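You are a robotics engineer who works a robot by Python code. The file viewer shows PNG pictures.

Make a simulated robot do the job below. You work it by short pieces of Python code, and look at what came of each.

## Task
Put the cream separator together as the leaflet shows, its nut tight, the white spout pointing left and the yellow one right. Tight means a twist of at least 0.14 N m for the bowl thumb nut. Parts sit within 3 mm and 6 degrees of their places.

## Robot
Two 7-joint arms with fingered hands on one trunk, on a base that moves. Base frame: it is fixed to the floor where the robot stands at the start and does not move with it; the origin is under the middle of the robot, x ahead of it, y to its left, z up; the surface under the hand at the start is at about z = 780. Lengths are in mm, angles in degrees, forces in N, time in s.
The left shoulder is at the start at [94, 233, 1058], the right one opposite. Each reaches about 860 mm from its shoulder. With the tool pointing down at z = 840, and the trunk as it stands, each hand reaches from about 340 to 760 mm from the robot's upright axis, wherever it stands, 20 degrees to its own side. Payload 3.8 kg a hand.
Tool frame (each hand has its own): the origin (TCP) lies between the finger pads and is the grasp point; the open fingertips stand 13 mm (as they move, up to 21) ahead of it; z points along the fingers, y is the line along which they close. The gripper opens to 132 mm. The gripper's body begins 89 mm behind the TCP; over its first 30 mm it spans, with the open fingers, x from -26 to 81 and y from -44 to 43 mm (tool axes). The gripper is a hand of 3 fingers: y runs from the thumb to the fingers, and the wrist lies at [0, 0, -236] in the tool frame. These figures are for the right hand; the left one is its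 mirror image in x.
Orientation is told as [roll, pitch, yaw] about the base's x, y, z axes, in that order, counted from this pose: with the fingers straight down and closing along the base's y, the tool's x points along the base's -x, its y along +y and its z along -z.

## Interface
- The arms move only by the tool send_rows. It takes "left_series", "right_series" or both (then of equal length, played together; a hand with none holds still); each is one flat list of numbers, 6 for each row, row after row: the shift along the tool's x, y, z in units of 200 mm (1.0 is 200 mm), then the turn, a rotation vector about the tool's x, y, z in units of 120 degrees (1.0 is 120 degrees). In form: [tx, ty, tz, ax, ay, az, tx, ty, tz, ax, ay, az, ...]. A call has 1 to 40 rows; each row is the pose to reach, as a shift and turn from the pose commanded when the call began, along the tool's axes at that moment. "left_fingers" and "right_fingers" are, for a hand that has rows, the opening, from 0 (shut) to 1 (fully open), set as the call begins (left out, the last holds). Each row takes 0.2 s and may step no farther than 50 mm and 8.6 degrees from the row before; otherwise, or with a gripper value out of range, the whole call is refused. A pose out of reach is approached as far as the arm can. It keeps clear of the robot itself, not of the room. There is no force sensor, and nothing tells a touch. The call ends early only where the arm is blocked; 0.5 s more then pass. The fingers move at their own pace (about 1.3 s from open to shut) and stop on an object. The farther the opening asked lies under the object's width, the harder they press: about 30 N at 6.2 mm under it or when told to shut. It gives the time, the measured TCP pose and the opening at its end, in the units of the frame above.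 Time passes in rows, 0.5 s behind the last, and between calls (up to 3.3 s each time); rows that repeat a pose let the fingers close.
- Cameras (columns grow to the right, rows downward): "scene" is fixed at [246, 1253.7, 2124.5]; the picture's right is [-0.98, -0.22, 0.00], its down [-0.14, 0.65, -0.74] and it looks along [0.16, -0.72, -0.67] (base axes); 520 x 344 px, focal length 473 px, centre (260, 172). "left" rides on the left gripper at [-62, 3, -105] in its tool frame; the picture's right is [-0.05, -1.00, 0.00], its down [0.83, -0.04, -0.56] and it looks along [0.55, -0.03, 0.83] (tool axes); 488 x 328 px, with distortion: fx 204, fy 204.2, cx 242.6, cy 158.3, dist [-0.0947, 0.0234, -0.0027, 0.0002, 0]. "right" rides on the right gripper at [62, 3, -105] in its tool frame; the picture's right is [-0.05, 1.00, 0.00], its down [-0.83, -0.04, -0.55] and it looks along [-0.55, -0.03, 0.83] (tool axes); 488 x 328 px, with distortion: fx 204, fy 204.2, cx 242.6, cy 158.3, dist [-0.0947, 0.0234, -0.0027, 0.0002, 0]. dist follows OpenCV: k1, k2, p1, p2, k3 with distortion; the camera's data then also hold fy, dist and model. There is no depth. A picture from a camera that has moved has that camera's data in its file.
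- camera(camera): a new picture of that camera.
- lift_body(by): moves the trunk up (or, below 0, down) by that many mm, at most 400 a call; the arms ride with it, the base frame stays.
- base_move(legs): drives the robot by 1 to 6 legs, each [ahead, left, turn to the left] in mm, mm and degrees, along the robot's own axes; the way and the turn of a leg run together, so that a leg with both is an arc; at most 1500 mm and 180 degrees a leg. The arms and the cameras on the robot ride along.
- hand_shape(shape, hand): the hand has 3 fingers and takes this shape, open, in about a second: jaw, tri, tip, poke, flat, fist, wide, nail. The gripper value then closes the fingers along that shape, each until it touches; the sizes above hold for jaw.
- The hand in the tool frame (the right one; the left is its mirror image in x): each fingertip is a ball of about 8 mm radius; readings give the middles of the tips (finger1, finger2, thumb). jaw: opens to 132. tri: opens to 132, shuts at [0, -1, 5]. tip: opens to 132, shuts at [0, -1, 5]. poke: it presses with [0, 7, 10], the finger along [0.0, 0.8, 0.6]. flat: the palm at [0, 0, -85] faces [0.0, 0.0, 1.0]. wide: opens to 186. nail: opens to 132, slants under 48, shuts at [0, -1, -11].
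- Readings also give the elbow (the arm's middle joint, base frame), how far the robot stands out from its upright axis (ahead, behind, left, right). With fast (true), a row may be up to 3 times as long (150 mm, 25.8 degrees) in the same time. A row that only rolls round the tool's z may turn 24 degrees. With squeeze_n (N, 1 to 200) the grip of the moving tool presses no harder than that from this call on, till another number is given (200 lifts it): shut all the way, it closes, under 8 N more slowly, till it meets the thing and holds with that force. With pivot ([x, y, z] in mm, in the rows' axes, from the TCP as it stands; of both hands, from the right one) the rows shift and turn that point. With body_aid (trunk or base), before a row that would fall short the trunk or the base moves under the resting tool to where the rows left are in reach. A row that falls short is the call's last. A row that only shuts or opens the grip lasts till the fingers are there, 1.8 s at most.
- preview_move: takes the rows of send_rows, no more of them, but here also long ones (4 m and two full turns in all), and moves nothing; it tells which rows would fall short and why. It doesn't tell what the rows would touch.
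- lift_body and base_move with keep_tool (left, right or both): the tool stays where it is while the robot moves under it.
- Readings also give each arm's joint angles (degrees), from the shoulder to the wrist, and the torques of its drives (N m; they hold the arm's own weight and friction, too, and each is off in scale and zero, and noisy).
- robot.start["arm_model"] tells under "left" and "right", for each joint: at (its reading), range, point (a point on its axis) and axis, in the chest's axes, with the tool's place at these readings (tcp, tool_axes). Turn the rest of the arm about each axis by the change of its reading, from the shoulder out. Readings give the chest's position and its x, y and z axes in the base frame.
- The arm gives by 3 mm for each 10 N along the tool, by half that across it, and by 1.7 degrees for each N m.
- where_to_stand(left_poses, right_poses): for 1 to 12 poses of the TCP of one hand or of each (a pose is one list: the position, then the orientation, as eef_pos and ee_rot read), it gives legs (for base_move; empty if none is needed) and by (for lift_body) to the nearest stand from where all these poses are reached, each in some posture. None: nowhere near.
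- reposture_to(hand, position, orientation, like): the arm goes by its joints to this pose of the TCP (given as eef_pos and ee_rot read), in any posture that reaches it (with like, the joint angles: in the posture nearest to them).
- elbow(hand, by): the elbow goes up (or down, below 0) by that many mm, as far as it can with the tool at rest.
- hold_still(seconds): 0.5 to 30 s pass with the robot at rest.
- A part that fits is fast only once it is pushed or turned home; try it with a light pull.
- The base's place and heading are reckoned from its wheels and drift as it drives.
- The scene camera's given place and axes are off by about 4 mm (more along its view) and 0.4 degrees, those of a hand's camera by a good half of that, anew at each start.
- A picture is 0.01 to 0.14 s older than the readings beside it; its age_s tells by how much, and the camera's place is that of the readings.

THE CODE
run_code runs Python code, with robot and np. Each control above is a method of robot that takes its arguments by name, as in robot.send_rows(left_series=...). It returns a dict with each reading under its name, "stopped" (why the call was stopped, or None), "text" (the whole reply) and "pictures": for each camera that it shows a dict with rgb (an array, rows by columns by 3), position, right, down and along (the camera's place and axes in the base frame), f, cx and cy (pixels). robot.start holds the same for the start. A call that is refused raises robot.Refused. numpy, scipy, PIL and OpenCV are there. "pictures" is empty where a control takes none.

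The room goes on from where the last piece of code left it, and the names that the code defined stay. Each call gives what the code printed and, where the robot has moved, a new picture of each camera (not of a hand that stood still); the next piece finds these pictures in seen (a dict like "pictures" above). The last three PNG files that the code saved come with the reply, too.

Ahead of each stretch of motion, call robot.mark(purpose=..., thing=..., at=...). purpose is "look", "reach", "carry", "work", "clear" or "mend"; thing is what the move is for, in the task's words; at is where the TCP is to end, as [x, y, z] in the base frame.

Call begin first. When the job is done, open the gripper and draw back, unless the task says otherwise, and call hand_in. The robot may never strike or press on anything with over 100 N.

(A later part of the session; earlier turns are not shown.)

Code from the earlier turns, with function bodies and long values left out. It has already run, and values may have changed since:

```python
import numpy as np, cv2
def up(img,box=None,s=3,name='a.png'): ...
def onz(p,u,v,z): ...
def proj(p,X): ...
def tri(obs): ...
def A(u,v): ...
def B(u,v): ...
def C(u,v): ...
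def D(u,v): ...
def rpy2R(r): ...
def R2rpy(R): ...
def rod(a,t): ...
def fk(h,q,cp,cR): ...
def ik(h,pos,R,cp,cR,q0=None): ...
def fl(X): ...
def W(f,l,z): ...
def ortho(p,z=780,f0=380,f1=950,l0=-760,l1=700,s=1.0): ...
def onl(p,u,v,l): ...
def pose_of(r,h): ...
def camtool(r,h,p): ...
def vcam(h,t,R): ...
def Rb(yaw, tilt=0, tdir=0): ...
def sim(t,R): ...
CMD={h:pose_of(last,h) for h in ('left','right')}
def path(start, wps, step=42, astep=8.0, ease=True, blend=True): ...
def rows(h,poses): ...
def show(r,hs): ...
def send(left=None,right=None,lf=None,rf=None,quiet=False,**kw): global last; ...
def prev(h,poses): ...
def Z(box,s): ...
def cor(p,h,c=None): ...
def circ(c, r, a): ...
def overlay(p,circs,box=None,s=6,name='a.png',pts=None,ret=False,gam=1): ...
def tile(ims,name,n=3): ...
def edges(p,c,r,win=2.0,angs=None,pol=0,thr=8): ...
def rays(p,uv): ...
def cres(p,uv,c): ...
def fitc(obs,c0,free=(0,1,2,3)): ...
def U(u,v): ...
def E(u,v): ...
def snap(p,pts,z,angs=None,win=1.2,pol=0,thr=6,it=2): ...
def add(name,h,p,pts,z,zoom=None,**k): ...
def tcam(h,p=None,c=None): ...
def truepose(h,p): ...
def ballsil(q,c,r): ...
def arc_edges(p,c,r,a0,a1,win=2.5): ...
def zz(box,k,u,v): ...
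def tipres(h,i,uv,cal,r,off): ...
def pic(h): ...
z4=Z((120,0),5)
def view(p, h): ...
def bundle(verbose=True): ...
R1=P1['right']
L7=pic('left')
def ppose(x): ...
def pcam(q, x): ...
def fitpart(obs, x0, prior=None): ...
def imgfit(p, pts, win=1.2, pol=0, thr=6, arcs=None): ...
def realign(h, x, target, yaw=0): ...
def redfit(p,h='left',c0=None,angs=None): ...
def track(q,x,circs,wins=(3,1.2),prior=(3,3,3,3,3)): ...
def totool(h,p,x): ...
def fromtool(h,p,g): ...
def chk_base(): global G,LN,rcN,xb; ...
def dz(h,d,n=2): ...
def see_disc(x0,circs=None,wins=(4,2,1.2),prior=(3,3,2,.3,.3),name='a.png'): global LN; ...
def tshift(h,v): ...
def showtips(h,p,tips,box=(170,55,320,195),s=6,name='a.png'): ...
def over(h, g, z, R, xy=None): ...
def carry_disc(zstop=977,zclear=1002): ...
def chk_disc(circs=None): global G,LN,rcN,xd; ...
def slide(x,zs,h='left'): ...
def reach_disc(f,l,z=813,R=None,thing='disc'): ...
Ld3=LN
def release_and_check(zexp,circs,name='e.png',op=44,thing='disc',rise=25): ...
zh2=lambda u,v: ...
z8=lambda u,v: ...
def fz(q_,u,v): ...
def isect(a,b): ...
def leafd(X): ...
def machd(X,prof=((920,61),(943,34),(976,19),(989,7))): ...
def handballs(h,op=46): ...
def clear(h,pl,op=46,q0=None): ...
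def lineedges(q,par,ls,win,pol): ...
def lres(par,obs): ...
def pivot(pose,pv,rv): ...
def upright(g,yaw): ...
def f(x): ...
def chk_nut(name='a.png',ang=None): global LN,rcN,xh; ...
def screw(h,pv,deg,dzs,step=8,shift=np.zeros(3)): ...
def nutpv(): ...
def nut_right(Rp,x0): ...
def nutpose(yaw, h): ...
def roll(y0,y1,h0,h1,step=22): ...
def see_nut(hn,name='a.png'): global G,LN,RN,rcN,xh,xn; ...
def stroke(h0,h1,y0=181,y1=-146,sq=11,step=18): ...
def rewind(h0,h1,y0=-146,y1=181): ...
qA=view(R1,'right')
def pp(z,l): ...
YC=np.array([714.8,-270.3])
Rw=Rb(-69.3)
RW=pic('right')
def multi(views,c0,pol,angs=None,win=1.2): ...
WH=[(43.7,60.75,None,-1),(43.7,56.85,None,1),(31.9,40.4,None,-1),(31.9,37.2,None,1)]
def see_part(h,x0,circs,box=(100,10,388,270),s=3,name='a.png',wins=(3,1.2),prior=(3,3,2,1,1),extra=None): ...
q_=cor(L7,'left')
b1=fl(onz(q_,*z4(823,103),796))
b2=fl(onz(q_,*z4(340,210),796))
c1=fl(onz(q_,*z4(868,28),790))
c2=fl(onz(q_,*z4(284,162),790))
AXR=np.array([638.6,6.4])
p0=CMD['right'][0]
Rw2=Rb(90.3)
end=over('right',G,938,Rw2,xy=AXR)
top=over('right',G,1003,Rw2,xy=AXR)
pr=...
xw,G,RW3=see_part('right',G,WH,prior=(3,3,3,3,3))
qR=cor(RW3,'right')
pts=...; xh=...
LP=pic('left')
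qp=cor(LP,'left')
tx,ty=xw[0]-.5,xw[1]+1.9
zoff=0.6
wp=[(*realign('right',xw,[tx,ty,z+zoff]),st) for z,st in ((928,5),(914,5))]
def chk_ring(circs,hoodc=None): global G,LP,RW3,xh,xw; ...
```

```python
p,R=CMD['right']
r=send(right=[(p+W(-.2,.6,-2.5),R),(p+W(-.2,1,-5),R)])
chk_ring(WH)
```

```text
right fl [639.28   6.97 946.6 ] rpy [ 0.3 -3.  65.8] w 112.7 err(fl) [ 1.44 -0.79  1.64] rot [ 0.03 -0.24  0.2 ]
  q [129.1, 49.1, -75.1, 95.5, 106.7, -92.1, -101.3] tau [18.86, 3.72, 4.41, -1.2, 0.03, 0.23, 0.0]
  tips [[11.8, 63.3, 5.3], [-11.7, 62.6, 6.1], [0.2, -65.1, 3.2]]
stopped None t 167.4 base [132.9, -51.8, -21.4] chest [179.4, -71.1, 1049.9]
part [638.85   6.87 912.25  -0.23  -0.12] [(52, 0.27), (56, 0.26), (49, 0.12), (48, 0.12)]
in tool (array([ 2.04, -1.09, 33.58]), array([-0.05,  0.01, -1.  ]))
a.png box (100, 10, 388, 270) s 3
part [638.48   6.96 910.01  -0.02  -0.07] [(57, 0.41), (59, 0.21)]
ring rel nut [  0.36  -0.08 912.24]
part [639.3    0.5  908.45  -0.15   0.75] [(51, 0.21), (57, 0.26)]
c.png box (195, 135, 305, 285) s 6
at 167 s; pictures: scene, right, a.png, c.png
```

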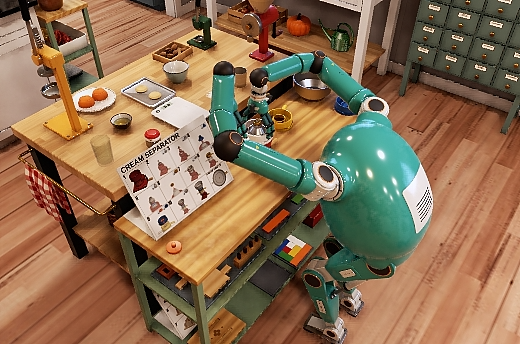

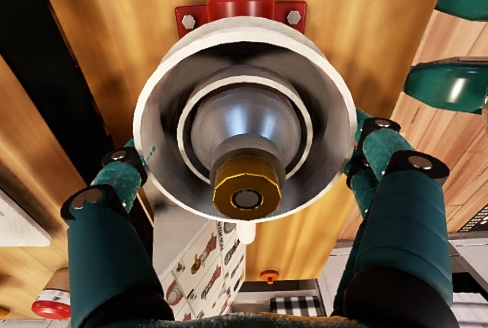

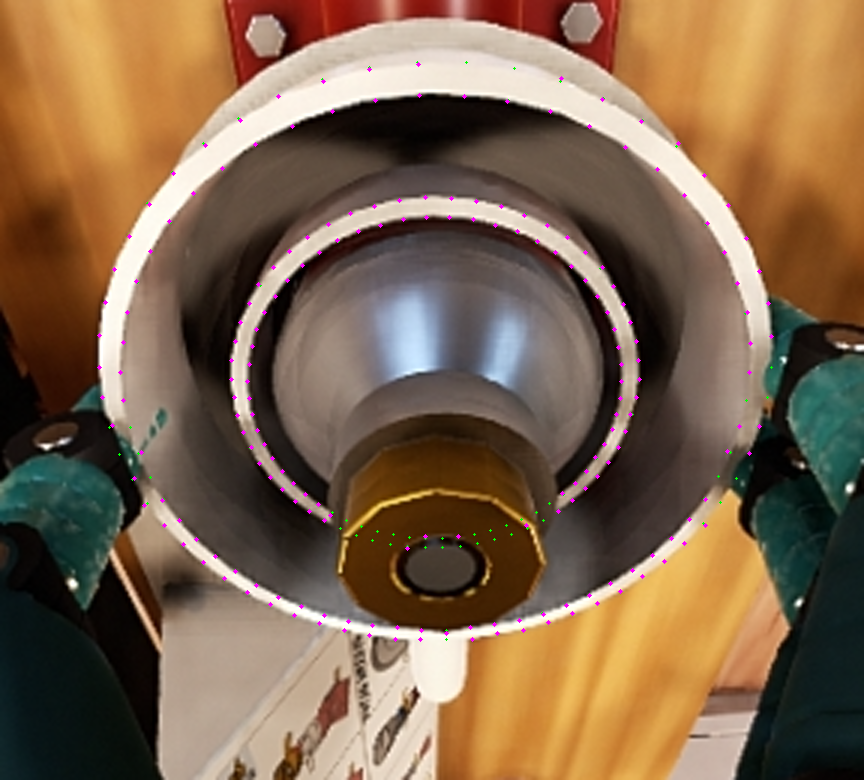

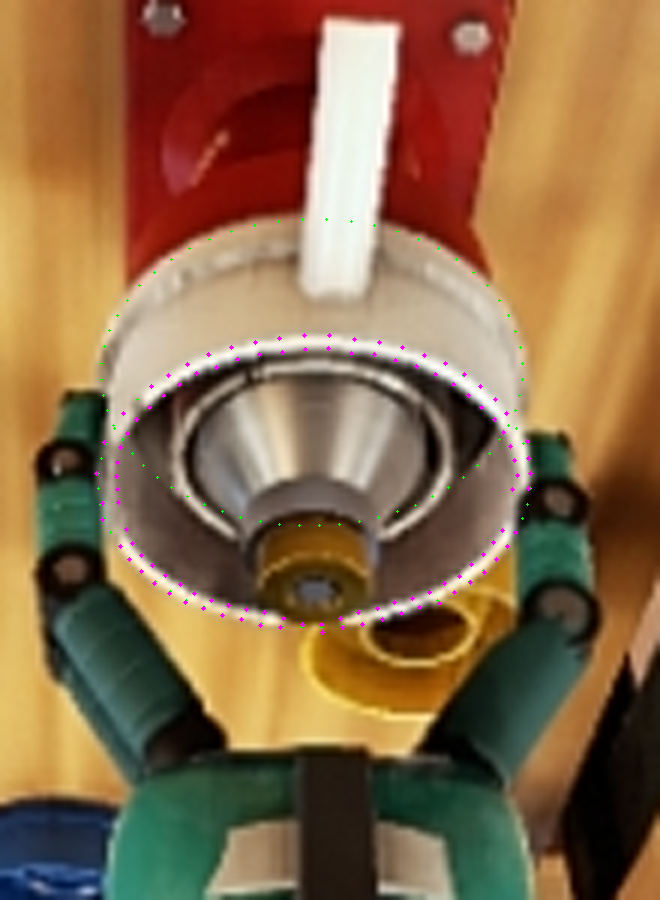

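```python
qp=cor(LP,'left');zc_=Z((195,135),6)
a=fl(onz(qp,*zc_(362,22),936));b=fl(onz(qp,*zc_(336,290),940));print(a,b,np.degrees(np.arctan2(a[1]-6,a[0]-638.8)),np.degrees(np.arctan2(a[1]-b[1],a[0]-b[0])))
p,R=CMD['right']
robot.mark(purpose='clear',thing='white spout',at=[float(x) for x in p+[0,0,50]])
r=send(right=[(p+[0,0,1],R),(p+[0,0,1.5],R),(p+[0,0,10],R),(p+[0,0,35],R)],rf=1.0,quiet=True)
RWs=pic('right');qR=cor(RWs,'right')
xs,pts=track(qR,[638.6,6.4,912,0,0],WH,wins=(3,1.2),prior=(2,2,2,1,1))
Ry=Rb(-70.5);ty_=W(*YC,815)-Ry@np.array([0,.5,0])
pr=path(CMD['right'],[(W(640,-8,1016),Rb(82),25),(W(675,-130,1005),Rb(15)),(W(708,-255,925),Rb(-52)),(ty_+[0,0,42],Ry),(ty_,Ry,16)],step=34,astep=8.2)
print(prev('right',pr))
robot.mark(purpose='reach',thing='yellow spout',at=[float(x) for x in ty_])
r=send(right=pr)
YE=[(43.7,60.75,None,-1),(43.7,56.85,None,1),(31.9,29,None,-1),(31.9,26,None,1)]
xw,G,RY=see_part('right',[*YC,780.3,0,0],YE[:2])
```

```text
[641.08 143.29 936.  ] [640.78  67.54 940.  ] 89.04836701927562 89.77394269677497
part [639.16   6.1  912.    -0.33  -0.  ] [(56, 0.24), (60, 0.11), (53, 0.12), (51, 0.1)]
every row is in reach
right fingertips at the last pose, as now bent (base frame): [[610.0, -540.0, 810.0], [607.0, -564.0, 810.0], [461.0, -538.0, 812.0]]
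right fl [ 714.54 -270.57  817.5 ] rpy [ -0.3  -0.2 -95.6] w 131.5 err(fl) [ 0.21 -0.11  2.5 ] rot [-0.17  0.32 -0.4 ]
  q [119.3, 78.5, -95.9, 94.1, 102.1, -75.9, 22.7] tau [17.54, 4.06, 4.68, -1.14, -0.06, 0.12, 0.09]
  tips [[12.4, 73.7, 5.3], [-11.8, 72.7, 6.2], [0.1, -74.8, 3.4]]
stopped None t 173.9 base [132.9, -51.8, -21.4] chest [179.1, -73.0, 1051.2]
part [ 713.87 -269.8   779.36    0.19    0.06] [(55, 0.25), (53, 0.22)]
in tool (array([ 2.23, -0.01, 36.39]), array([-0.,  0., -1.]))
a.png box (100, 10, 388, 270) s 3
at 174 s; pictures: scene, right, a.png
```

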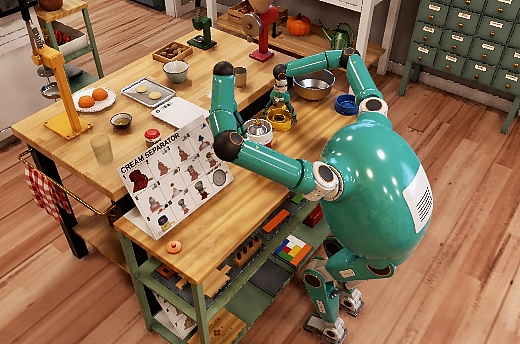

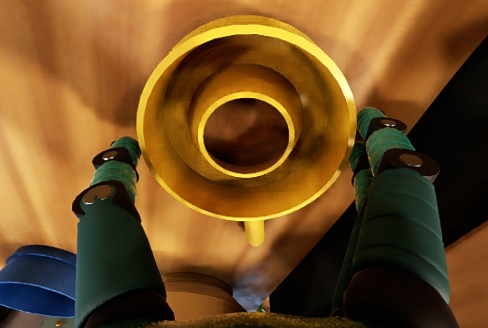

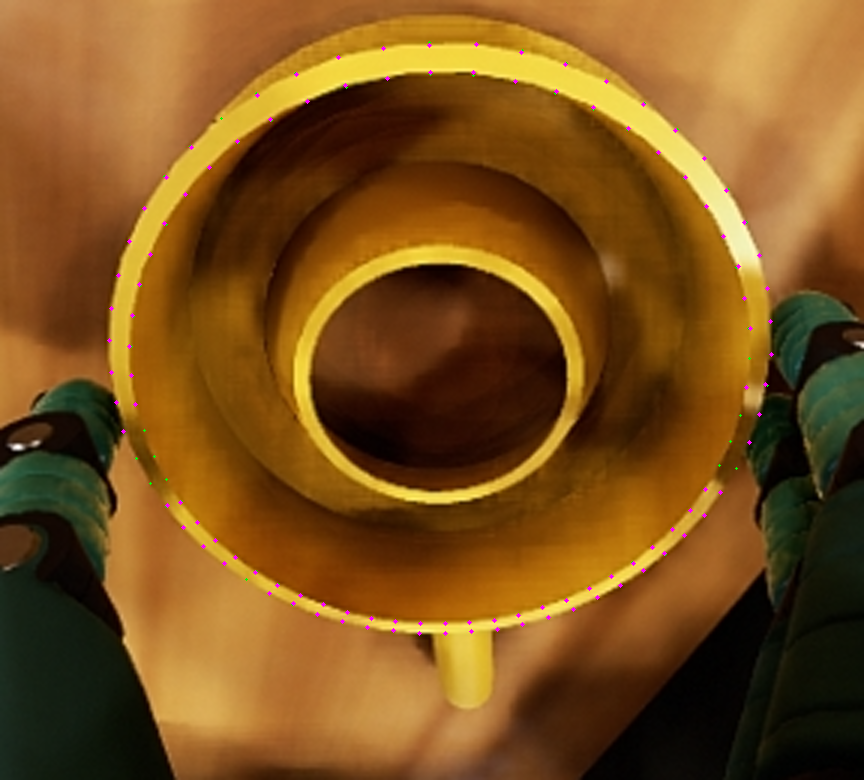

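```python
qY=cor(RY,'right');zy=Z((100,10),3)
for z in (798,804,810):
    a=fl(onz(qY,*zy(468,695),z));print(z,a,np.degrees(np.arctan2(a[1]-xw[1],a[0]-xw[0])))
uo=imgfit(RY,[zy(*a) for a in [(294,375),(340,280),(440,245),(540,280),(585,375),(540,468),(440,505),(340,468)]],pol=-1)
ui=imgfit(RY,[zy(*a) for a in [(311,375),(350,297),(440,265),(530,297),(567,375),(530,458),(440,492),(350,458)]],pol=1)
pq=pcam(qY,xw);a,_=fitc([(pq,uo)],[0,0,31,29],(2,3));b,_=fitc([(pq,ui)],[0,0,31,26],(2,3));print(a,b)
YE=YE[:2]+[(a[2],a[3],None,-1),(b[2],b[3],None,1)]
t=tshift('right',G[0]-[0.5,0,34.5])
r=send(right=[t,t,t],rf=0,squeeze_n=16)
xw,G,RY2=see_part('right',xw,YE)
qY=cor(RY2,'right')
def tubeang(q,x,uv,h=24):
    a=fl(onz(q,*uv,x[2]+h));return float(np.degrees(np.arctan2(a[1]-x[1],a[0]-x[0])))
```

```text
798 [ 759.39 -386.11  798.  ] -68.62288211840398
804 [ 756.27 -377.58  804.  ] -68.52377623104505
810 [ 753.15 -369.05  810.  ] -68.40780279319002
[ 0.    0.   31.5  29.35] [ 0.    0.   31.45 26.15]
right fl [ 713.49 -268.3   814.2 ] rpy [ -0.3  -0.2 -95.6] w 115.6 err(fl) [-0.25  0.54  1.09] rot [-0.17  0.32 -0.4 ]
  q [119.1, 78.3, -95.9, 94.3, 101.9, -75.6, 23.1] tau [18.09, 3.28, 4.97, -1.61, 0.03, 0.06, 0.1]
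  tips [[11.8, 65.0, 4.5], [-12.4, 66.3, 4.7], [-0.1, -68.4, 4.1]]
stopped None t 175.0 base [132.9, -51.8, -21.4] chest [179.1, -72.9, 1051.2]
part [ 711.85 -270.52  779.97    0.28    0.07] [(56, 0.27), (51, 0.19), (59, 0.1), (60, 0.1)]
in tool (array([-0.07, -0.86, 34.39]), array([-0., -0., -1.]))
a.png box (100, 10, 388, 270) s 3
at 175 s; pictures: scene, right, a.png
```

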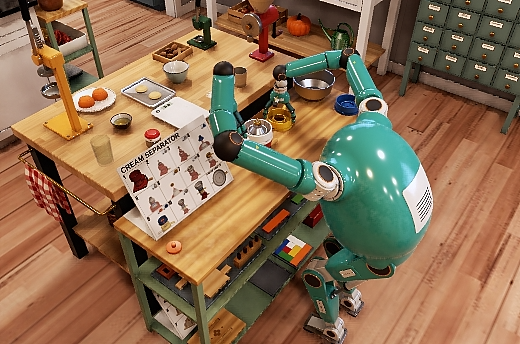

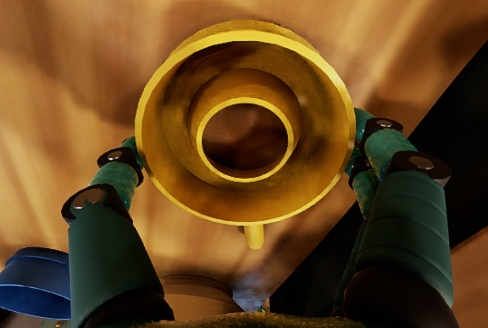

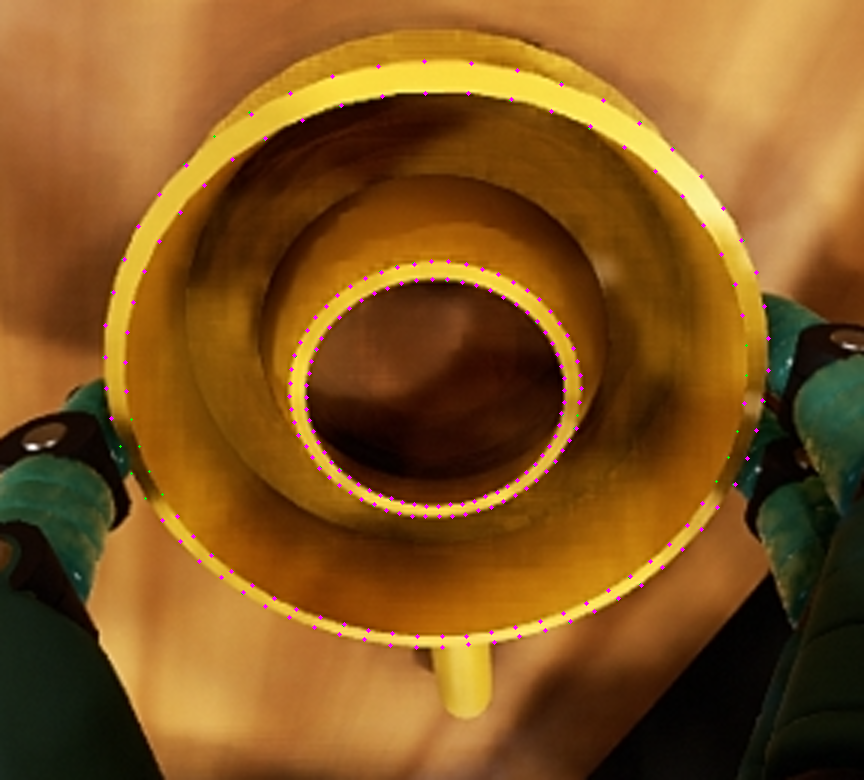

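```python
Ga=(G[0]+[1.7,0,0],np.array([-.045,0,-.999]))
Ry2=upright(Ga,-92.9)
AXR=np.array([638.3,6.6])
end=over('right',Ga,968,Ry2,xy=AXR);top=over('right',Ga,1003,Ry2,xy=AXR);p0=CMD['right'][0]
pr=path(CMD['right'],[(p0+[0,0,35],Ry,18),(W(706,-245,950),Rb(-77)),(W(680,-140,1040),Rb(-87)),(top+W(3,-12,3),Ry2,32),(top-[0,0,4],Ry2,16),(end,Ry2,16)],step=38)
print([fl(a[0]+a[1]@G[0]).round().tolist() for a in pr]);print(prev('right',pr))
robot.mark(purpose='carry',thing='yellow spout',at=[float(x) for x in over('right',Ga,948,Ry2,xy=AXR)])
r=send(right=pr)
G=Ga
chk_ring(YE)
```

```text
[[713.0, -269.0, 789.0], [713.0, -269.0, 808.0], [711.0, -264.0, 836.0], [709.0, -256.0, 871.0], [705.0, -245.0, 905.0], [700.0, -225.0, 933.0], [693.0, -197.0, 957.0], [686.0, -170.0, 980.0], [679.0, -142.0, 999.0], [671.0, -113.0, 1006.0], [663.0, -83.0, 1006.0], [655.0, -54.0, 1006.0], [646.0, -25.0, 1006.0], [640.0, -4.0, 1002.0], [638.0, 4.0, 991.0], [638.0, 5.0, 976.0], [638.0, 5.0, 968.0]]
every row is in reach
right fingertips at the last pose, as now bent (base frame): [[647.0, -282.0, 997.0], [636.0, -303.0, 997.0], [523.0, -230.0, 998.0]]
right fl [ 638.95    5.28 1002.  ] rpy [  -0.1   -2.6 -117.7] w 113.2 err(fl) [-0.21 -1.2  -0.43] rot [ 0.03  0.1  -0.1 ]
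  q [146.5, 46.8, -91.2, 87.7, 119.6, -92.0, 75.6] tau [20.19, 4.08, 4.45, -2.06, -0.04, -0.01, 0.02]
  tips [[12.9, 63.8, 5.5], [-11.7, 63.1, 6.4], [0.4, -64.7, 3.8]]
stopped None t 178.9 base [132.9, -51.7, -21.4] chest [178.3, -72.2, 1048.7]
part [638.41   2.64 966.98   0.43   0.51] [(51, 0.28), (50, 0.18), (58, 0.12), (60, 0.12)]
in tool (array([ 0.83, -0.07, 34.57]), array([-0.04,  0.  , -1.  ]))
a.png box (100, 10, 388, 270) s 3
part [637.59   7.1  913.31  -0.     0.01] [(59, 0.2), (60, 0.45)]
ring rel nut [  0.82  -4.47 963.67]
part [639.87   0.7  965.6    0.05   0.49] [(51, 0.17), (51, 0.21)]
c.png box (195, 135, 305, 285) s 6
at 179 s; pictures: scene, right, a.png, c.png
```

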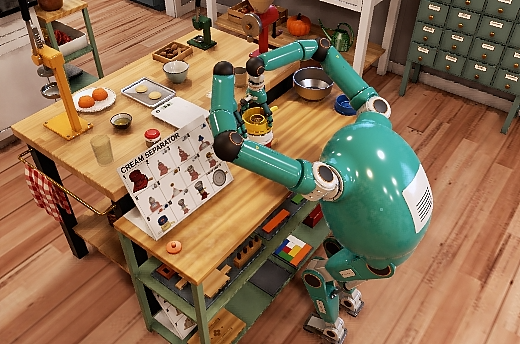

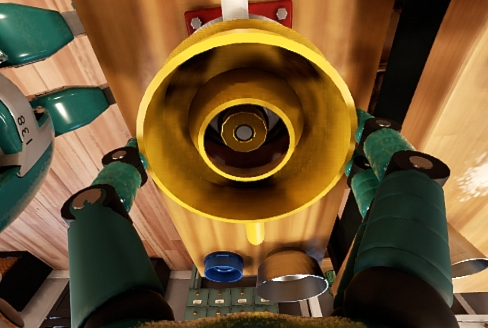

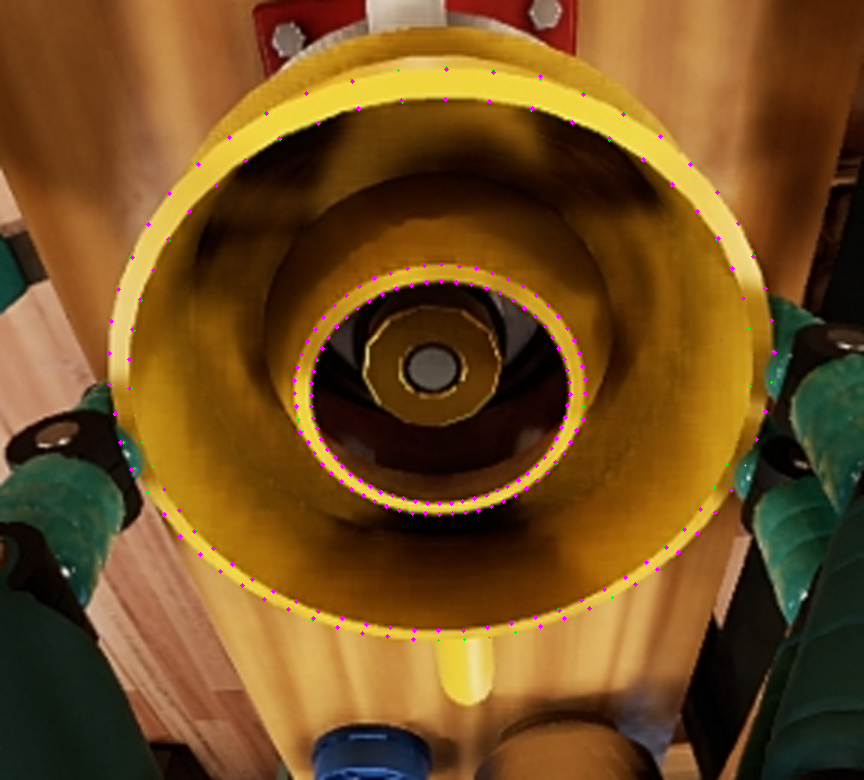

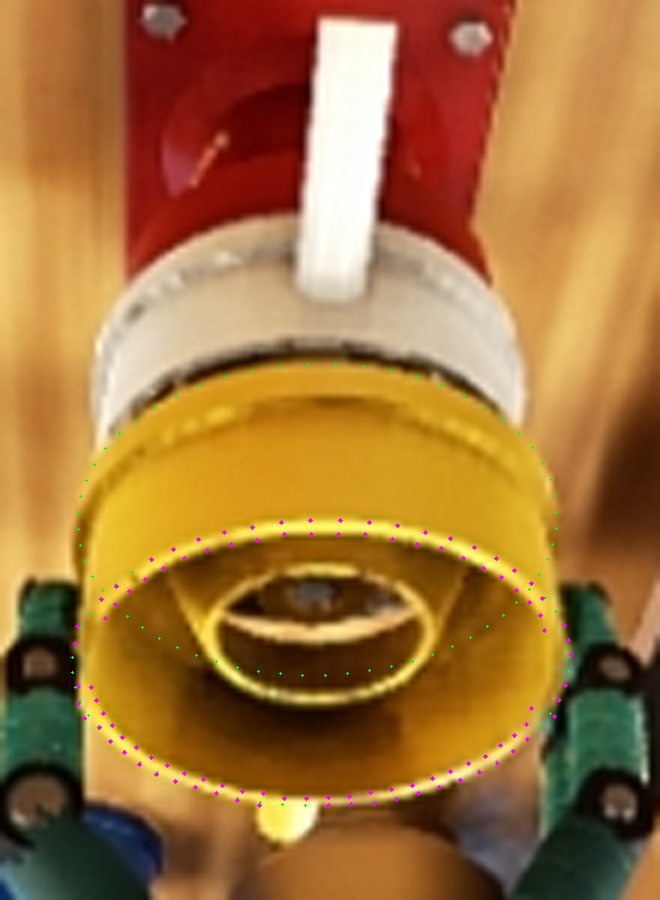

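```python
tx,ty=xw[0]-.9,xw[1]+2.3
wp=[(*realign('right',xw,[tx,ty,z]),st) for z,st in ((962,4),(950,4.5))]
r=send(right=path(CMD['right'],wp,ease=False,blend=False,astep=2))
NUTR=[(77.5,14.65),(77.5,6.5,None,1)]
def chk_ring(circs,box=(195,135,305,285)):
    global xw,G,xh,LP,RW3
    xw,G,RW3=see_part('right',G,circs,prior=(3,3,3,3,3))
    qR=cor(RW3,'right')
    uv=edges(qR,[638,6,987.5],6.5,3.5,None,1);c,e=fitc([(qR,uv)],[638,6,987.5,6.5],(0,1,3));uv=edges(qR,c[:3],c[3],1,None,1);c,e=fitc([(qR,uv)],c,(0,1,3))
    print('nut hole',c,round(e,2),'ring rel nut',xw[:2]-c[:2],xw[2])
    LP=pic('left');qp=cor(LP,'left')
    xl,pts=track(qp,xw,[(c[0],c[1],None,c[3]) for c in circs[:2]],wins=(2,1.),prior=(2,2,2,.5,.5))
    d=xl[:3]+[0,0,40]-fl(qp['position']);print('left view at same z',xl[:3]+d*(xw[2]+.4-xl[2])/d[2])
    overlay(pcam(qp,xl),[[0,0,*circs[0][:2]],[0,0,0,65.2]],box=box,s=6,name='c.png',pts=pts)
chk_ring(YE)
```

```text
right fl [638.4    7.45 986.2 ] rpy [   0.2   -2.2 -117.7] w 113.1 err(fl) [ 0.41 -1.02  0.72] rot [-0.04  0.25 -0.09]
  q [145.2, 46.9, -91.4, 89.8, 118.2, -89.8, 77.0] tau [20.62, 3.35, 4.83, -2.14, -0.03, 0.08, 0.1]
  tips [[12.9, 63.8, 5.5], [-11.7, 63.1, 6.4], [0.4, -64.7, 3.8]]
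stopped None t 180.3 base [132.9, -51.8, -21.4] chest [178.6, -72.4, 1048.5]
part [637.78   5.25 950.61   0.07   0.15] [(51, 0.27), (50, 0.16), (59, 0.12), (60, 0.11)]
in tool (array([ 0.84, -0.07, 34.58]), array([-0.04,  0.  , -1.  ]))
a.png box (100, 10, 388, 270) s 3
nut hole [637.49   5.81 987.5    6.39] 0.11 ring rel nut [ 0.29 -0.56] 950.6065055169931
part [639.27   3.23 949.33  -0.22   0.15] [(48, 0.27), (51, 0.14)]
left view at same z [639.08   5.6  951.01]
c.png box (195, 135, 305, 285) s 6
at 180 s; pictures: scene, right, a.png, c.png
```

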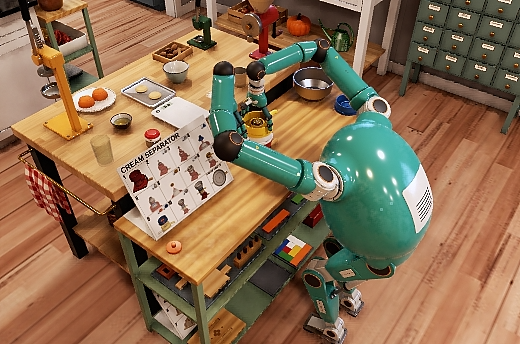

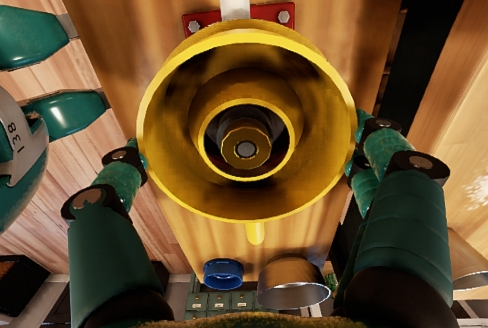

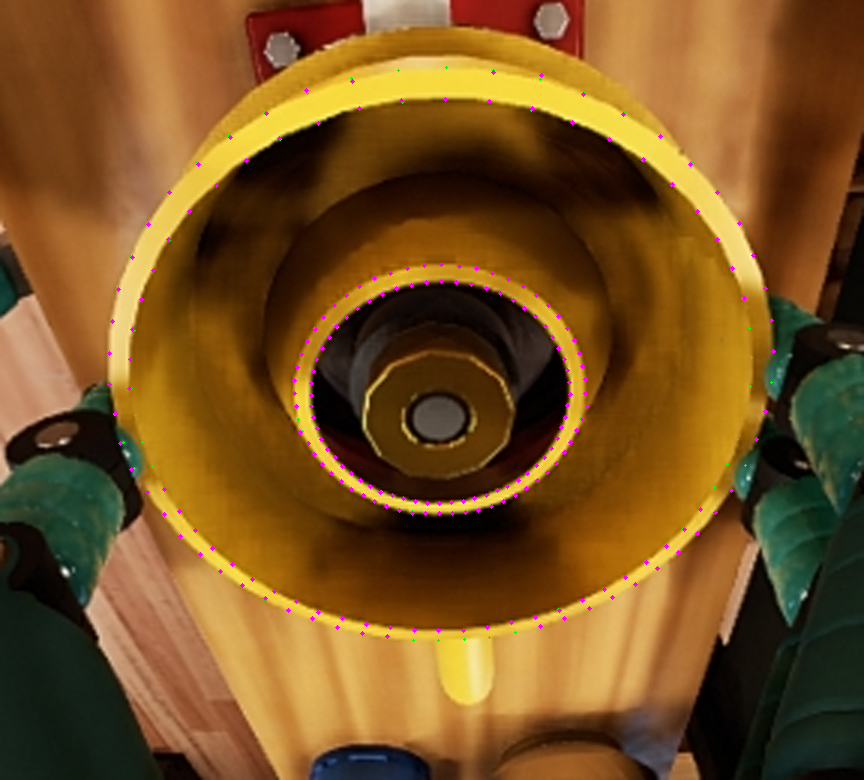

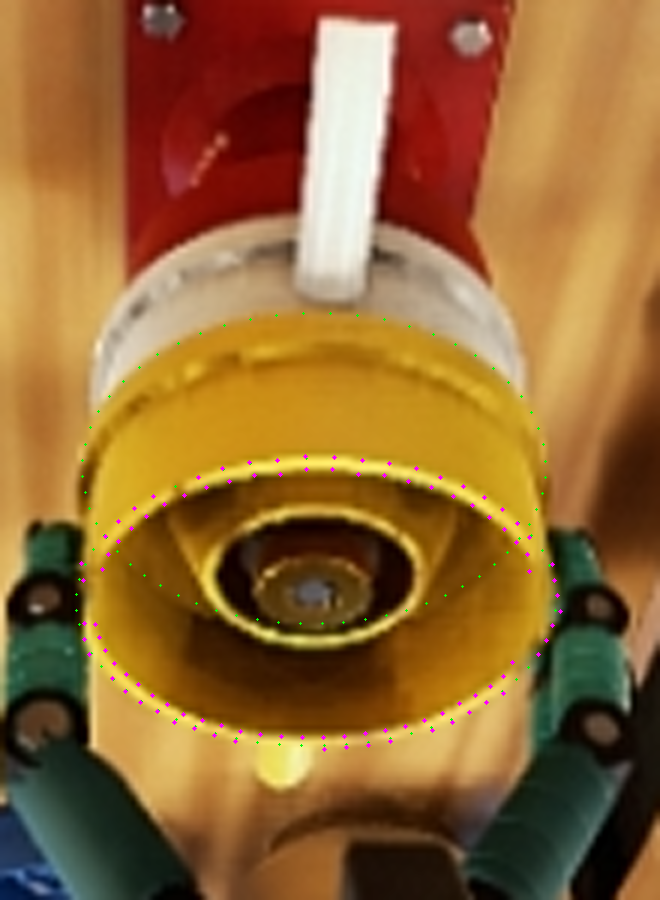

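```python
r=send(right=dz('right',-4.5,2))
chk_ring(YE)
print('tube',tubeang(cor(RW3,'right'),xw,zy(467,690)))
Ry_seat=RW3
tile([cv2.resize(RY['rgb'][235:328,0:100],None,fx=7,fy=7,interpolation=cv2.INTER_CUBIC),cv2.resize(RW['rgb'][250:328,150:250],None,fx=7,fy=7,interpolation=cv2.INTER_CUBIC),cv2.resize(R1['rgb'][0:93,0:100],None,fx=7,fy=7,interpolation=cv2.INTER_CUBIC),cv2.resize(RW3['rgb'][235:328,190:290],None,fx=7,fy=7,interpolation=cv2.INTER_CUBIC)],'a.png',2)
```

```text
right fl [637.49   7.03 982.5 ] rpy [   0.1   -2.2 -117.7] w 113.1 err(fl) [-0.5  -1.43  1.52] rot [ 0.01  0.34 -0.09]
  q [144.9, 46.9, -91.4, 90.0, 118.0, -89.5, 77.0] tau [17.38, 1.97, 3.81, -1.7, -0.09, 0.17, 0.05]
  tips [[12.9, 63.8, 5.5], [-11.7, 63.1, 6.4], [0.4, -64.7, 3.8]]
stopped None t 181.0 base [132.9, -51.8, -21.4] chest [178.3, -72.2, 1048.6]
part [638.34   4.39 948.27   0.31   0.03] [(50, 0.27), (50, 0.18), (59, 0.13), (60, 0.14)]
in tool (array([ 0.8 , -0.14, 34.27]), array([-0.04,  0.01, -1.  ]))
a.png box (100, 10, 388, 270) s 3
nut hole [638.22   4.3  987.5    6.44] 0.1 ring rel nut [0.12 0.09] 948.2678661787777
part [639.05   3.74 946.65  -0.03  -0.18] [(46, 0.28), (51, 0.23)]
left view at same z [638.83   6.56 948.67]
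c.png box (195, 135, 305, 285) s 6
tube -90.8248965493965
at 181 s; pictures: scene, c.png, a.png
```

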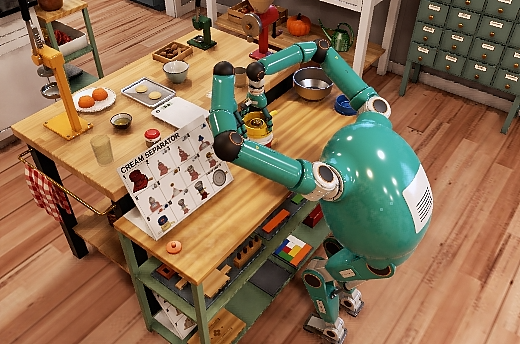

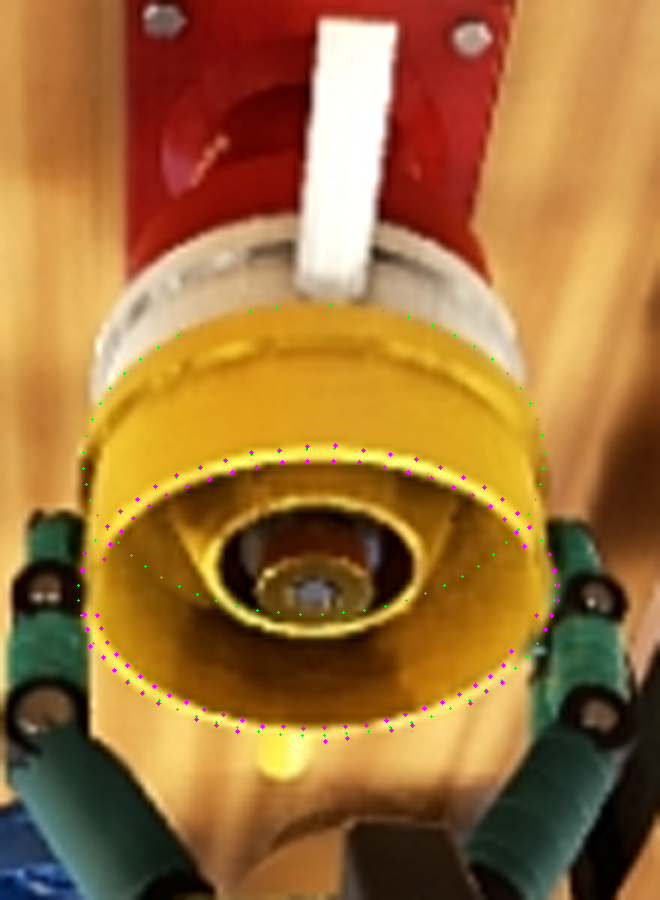

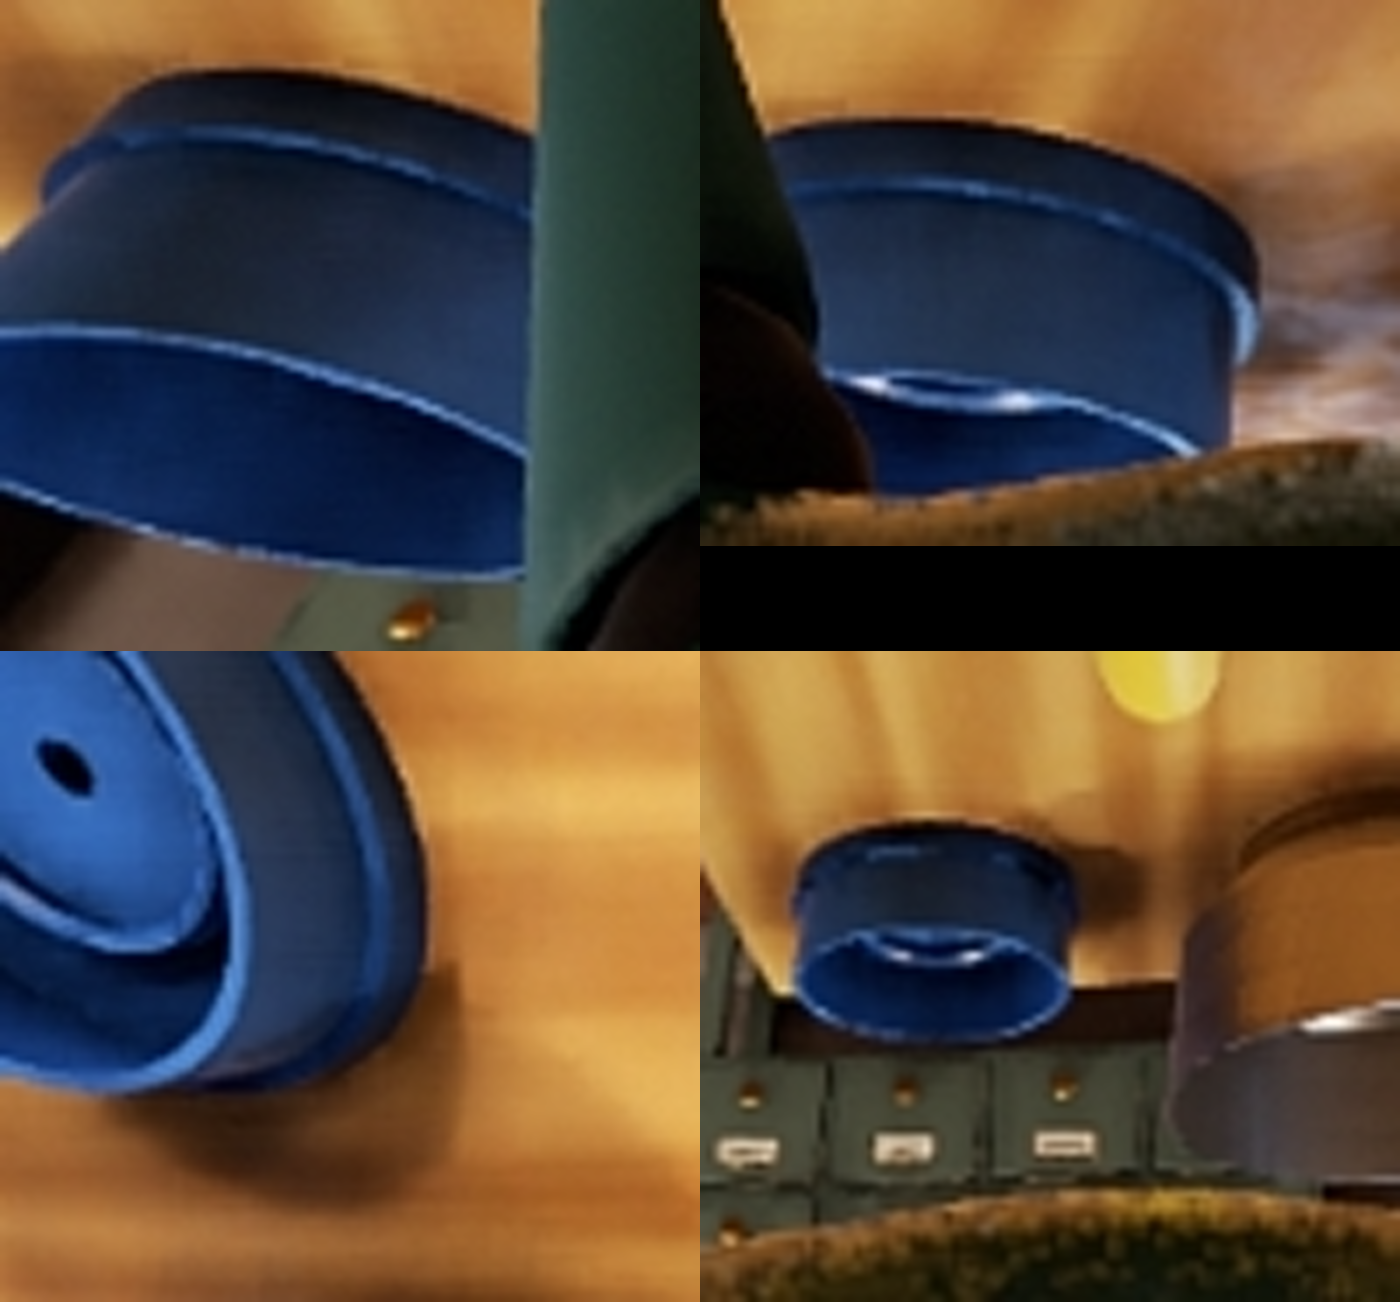

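```python
def T(box,ox,oy,s=7): return lambda u,v:(box[0]+(u-ox)/s-.5,box[1]+(v-oy)/s-.5)
t1=T((0,235),0,0);t2=T((150,250),700,0);t3=T((0,0),0,651);t4=T((190,235),700,651)
v1,v2,v3,v4=cor(RY,'right'),cor(RW,'right'),qA,cor(Ry_seat,'right')
cr=fitc([(v1,pp(t1,[(10,333),(110,330),(280,362),(420,412),(520,457),(10,487),(200,545),(400,573),(510,575)])),(v2,pp(t2,[(840,380),(930,373),(1080,402),(1190,452)])),(v3,pp(t3,[(140,665),(210,790),(240,920),(205,1040),(110,1085),(15,1072)])),(v4,pp(t4,[(798,985),(840,942),(935,928),(1040,950),(1068,990),(1010,1032),(930,1040),(830,1020)]))],[520,-575,824,58.8]);print('cup rim',cr)
print('skirt',fitc([(v1,pp(t1,[(110,110),(230,68),(400,90),(520,135)])),(v2,pp(t2,[(790,133),(910,118),(1100,155),(1230,220)])),(v3,pp(t3,[(345,660),(405,790),(428,930),(390,1025)]))],[*cr[0][:2],780.5,65],(0,1,3)))
print('tray',fitc([(v3,pp(t3,[(5,880),(70,925),(150,945),(205,905),(210,850)])),(v2,pp(t2,[(870,385),(940,400),(1015,400)])),(v4,pp(t4,[(880,945),(935,958),(990,948)]))],[*cr[0][:2],805,32],(2,3)))
print('hole',[fl(onz(v3,*t3(66,767),z)) for z in (795,800,805)])
tile([cv2.resize(R1['rgb'][85:215,0:130],None,fx=6,fy=6,interpolation=cv2.INTER_CUBIC),cv2.resize(Ry_seat['rgb'][215:328,235:365],None,fx=6,fy=6,interpolation=cv2.INTER_CUBIC),cv2.resize(RY['rgb'][255:328,140:270],None,fx=6,fy=6,interpolation=cv2.INTER_CUBIC),cv2.resize(seen['scene']['rgb'][55:120,280:365],None,fx=9,fy=9,interpolation=cv2.INTER_CUBIC)],'a.png',2)
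im=np.rot90(Ld3['rgb'],2).copy();up(im,(150,0,340,130),7,'b.png')
```

```text
cup rim (array([ 514.47, -578.09,  824.76,   58.98]), 0.5430720594100485)
skirt (array([ 513.52, -577.41,  780.5 ,   63.68]), 0.5430539765911966)
tray (array([ 514.47, -578.09,  799.39,   33.21]), 0.7489870028301098)
hole [array([ 516.21, -576.14,  795.  ]), array([ 516.5 , -571.12,  800.  ]), array([ 516.79, -566.09,  805.  ])]
at 181 s; pictures: a.png, b.png
```

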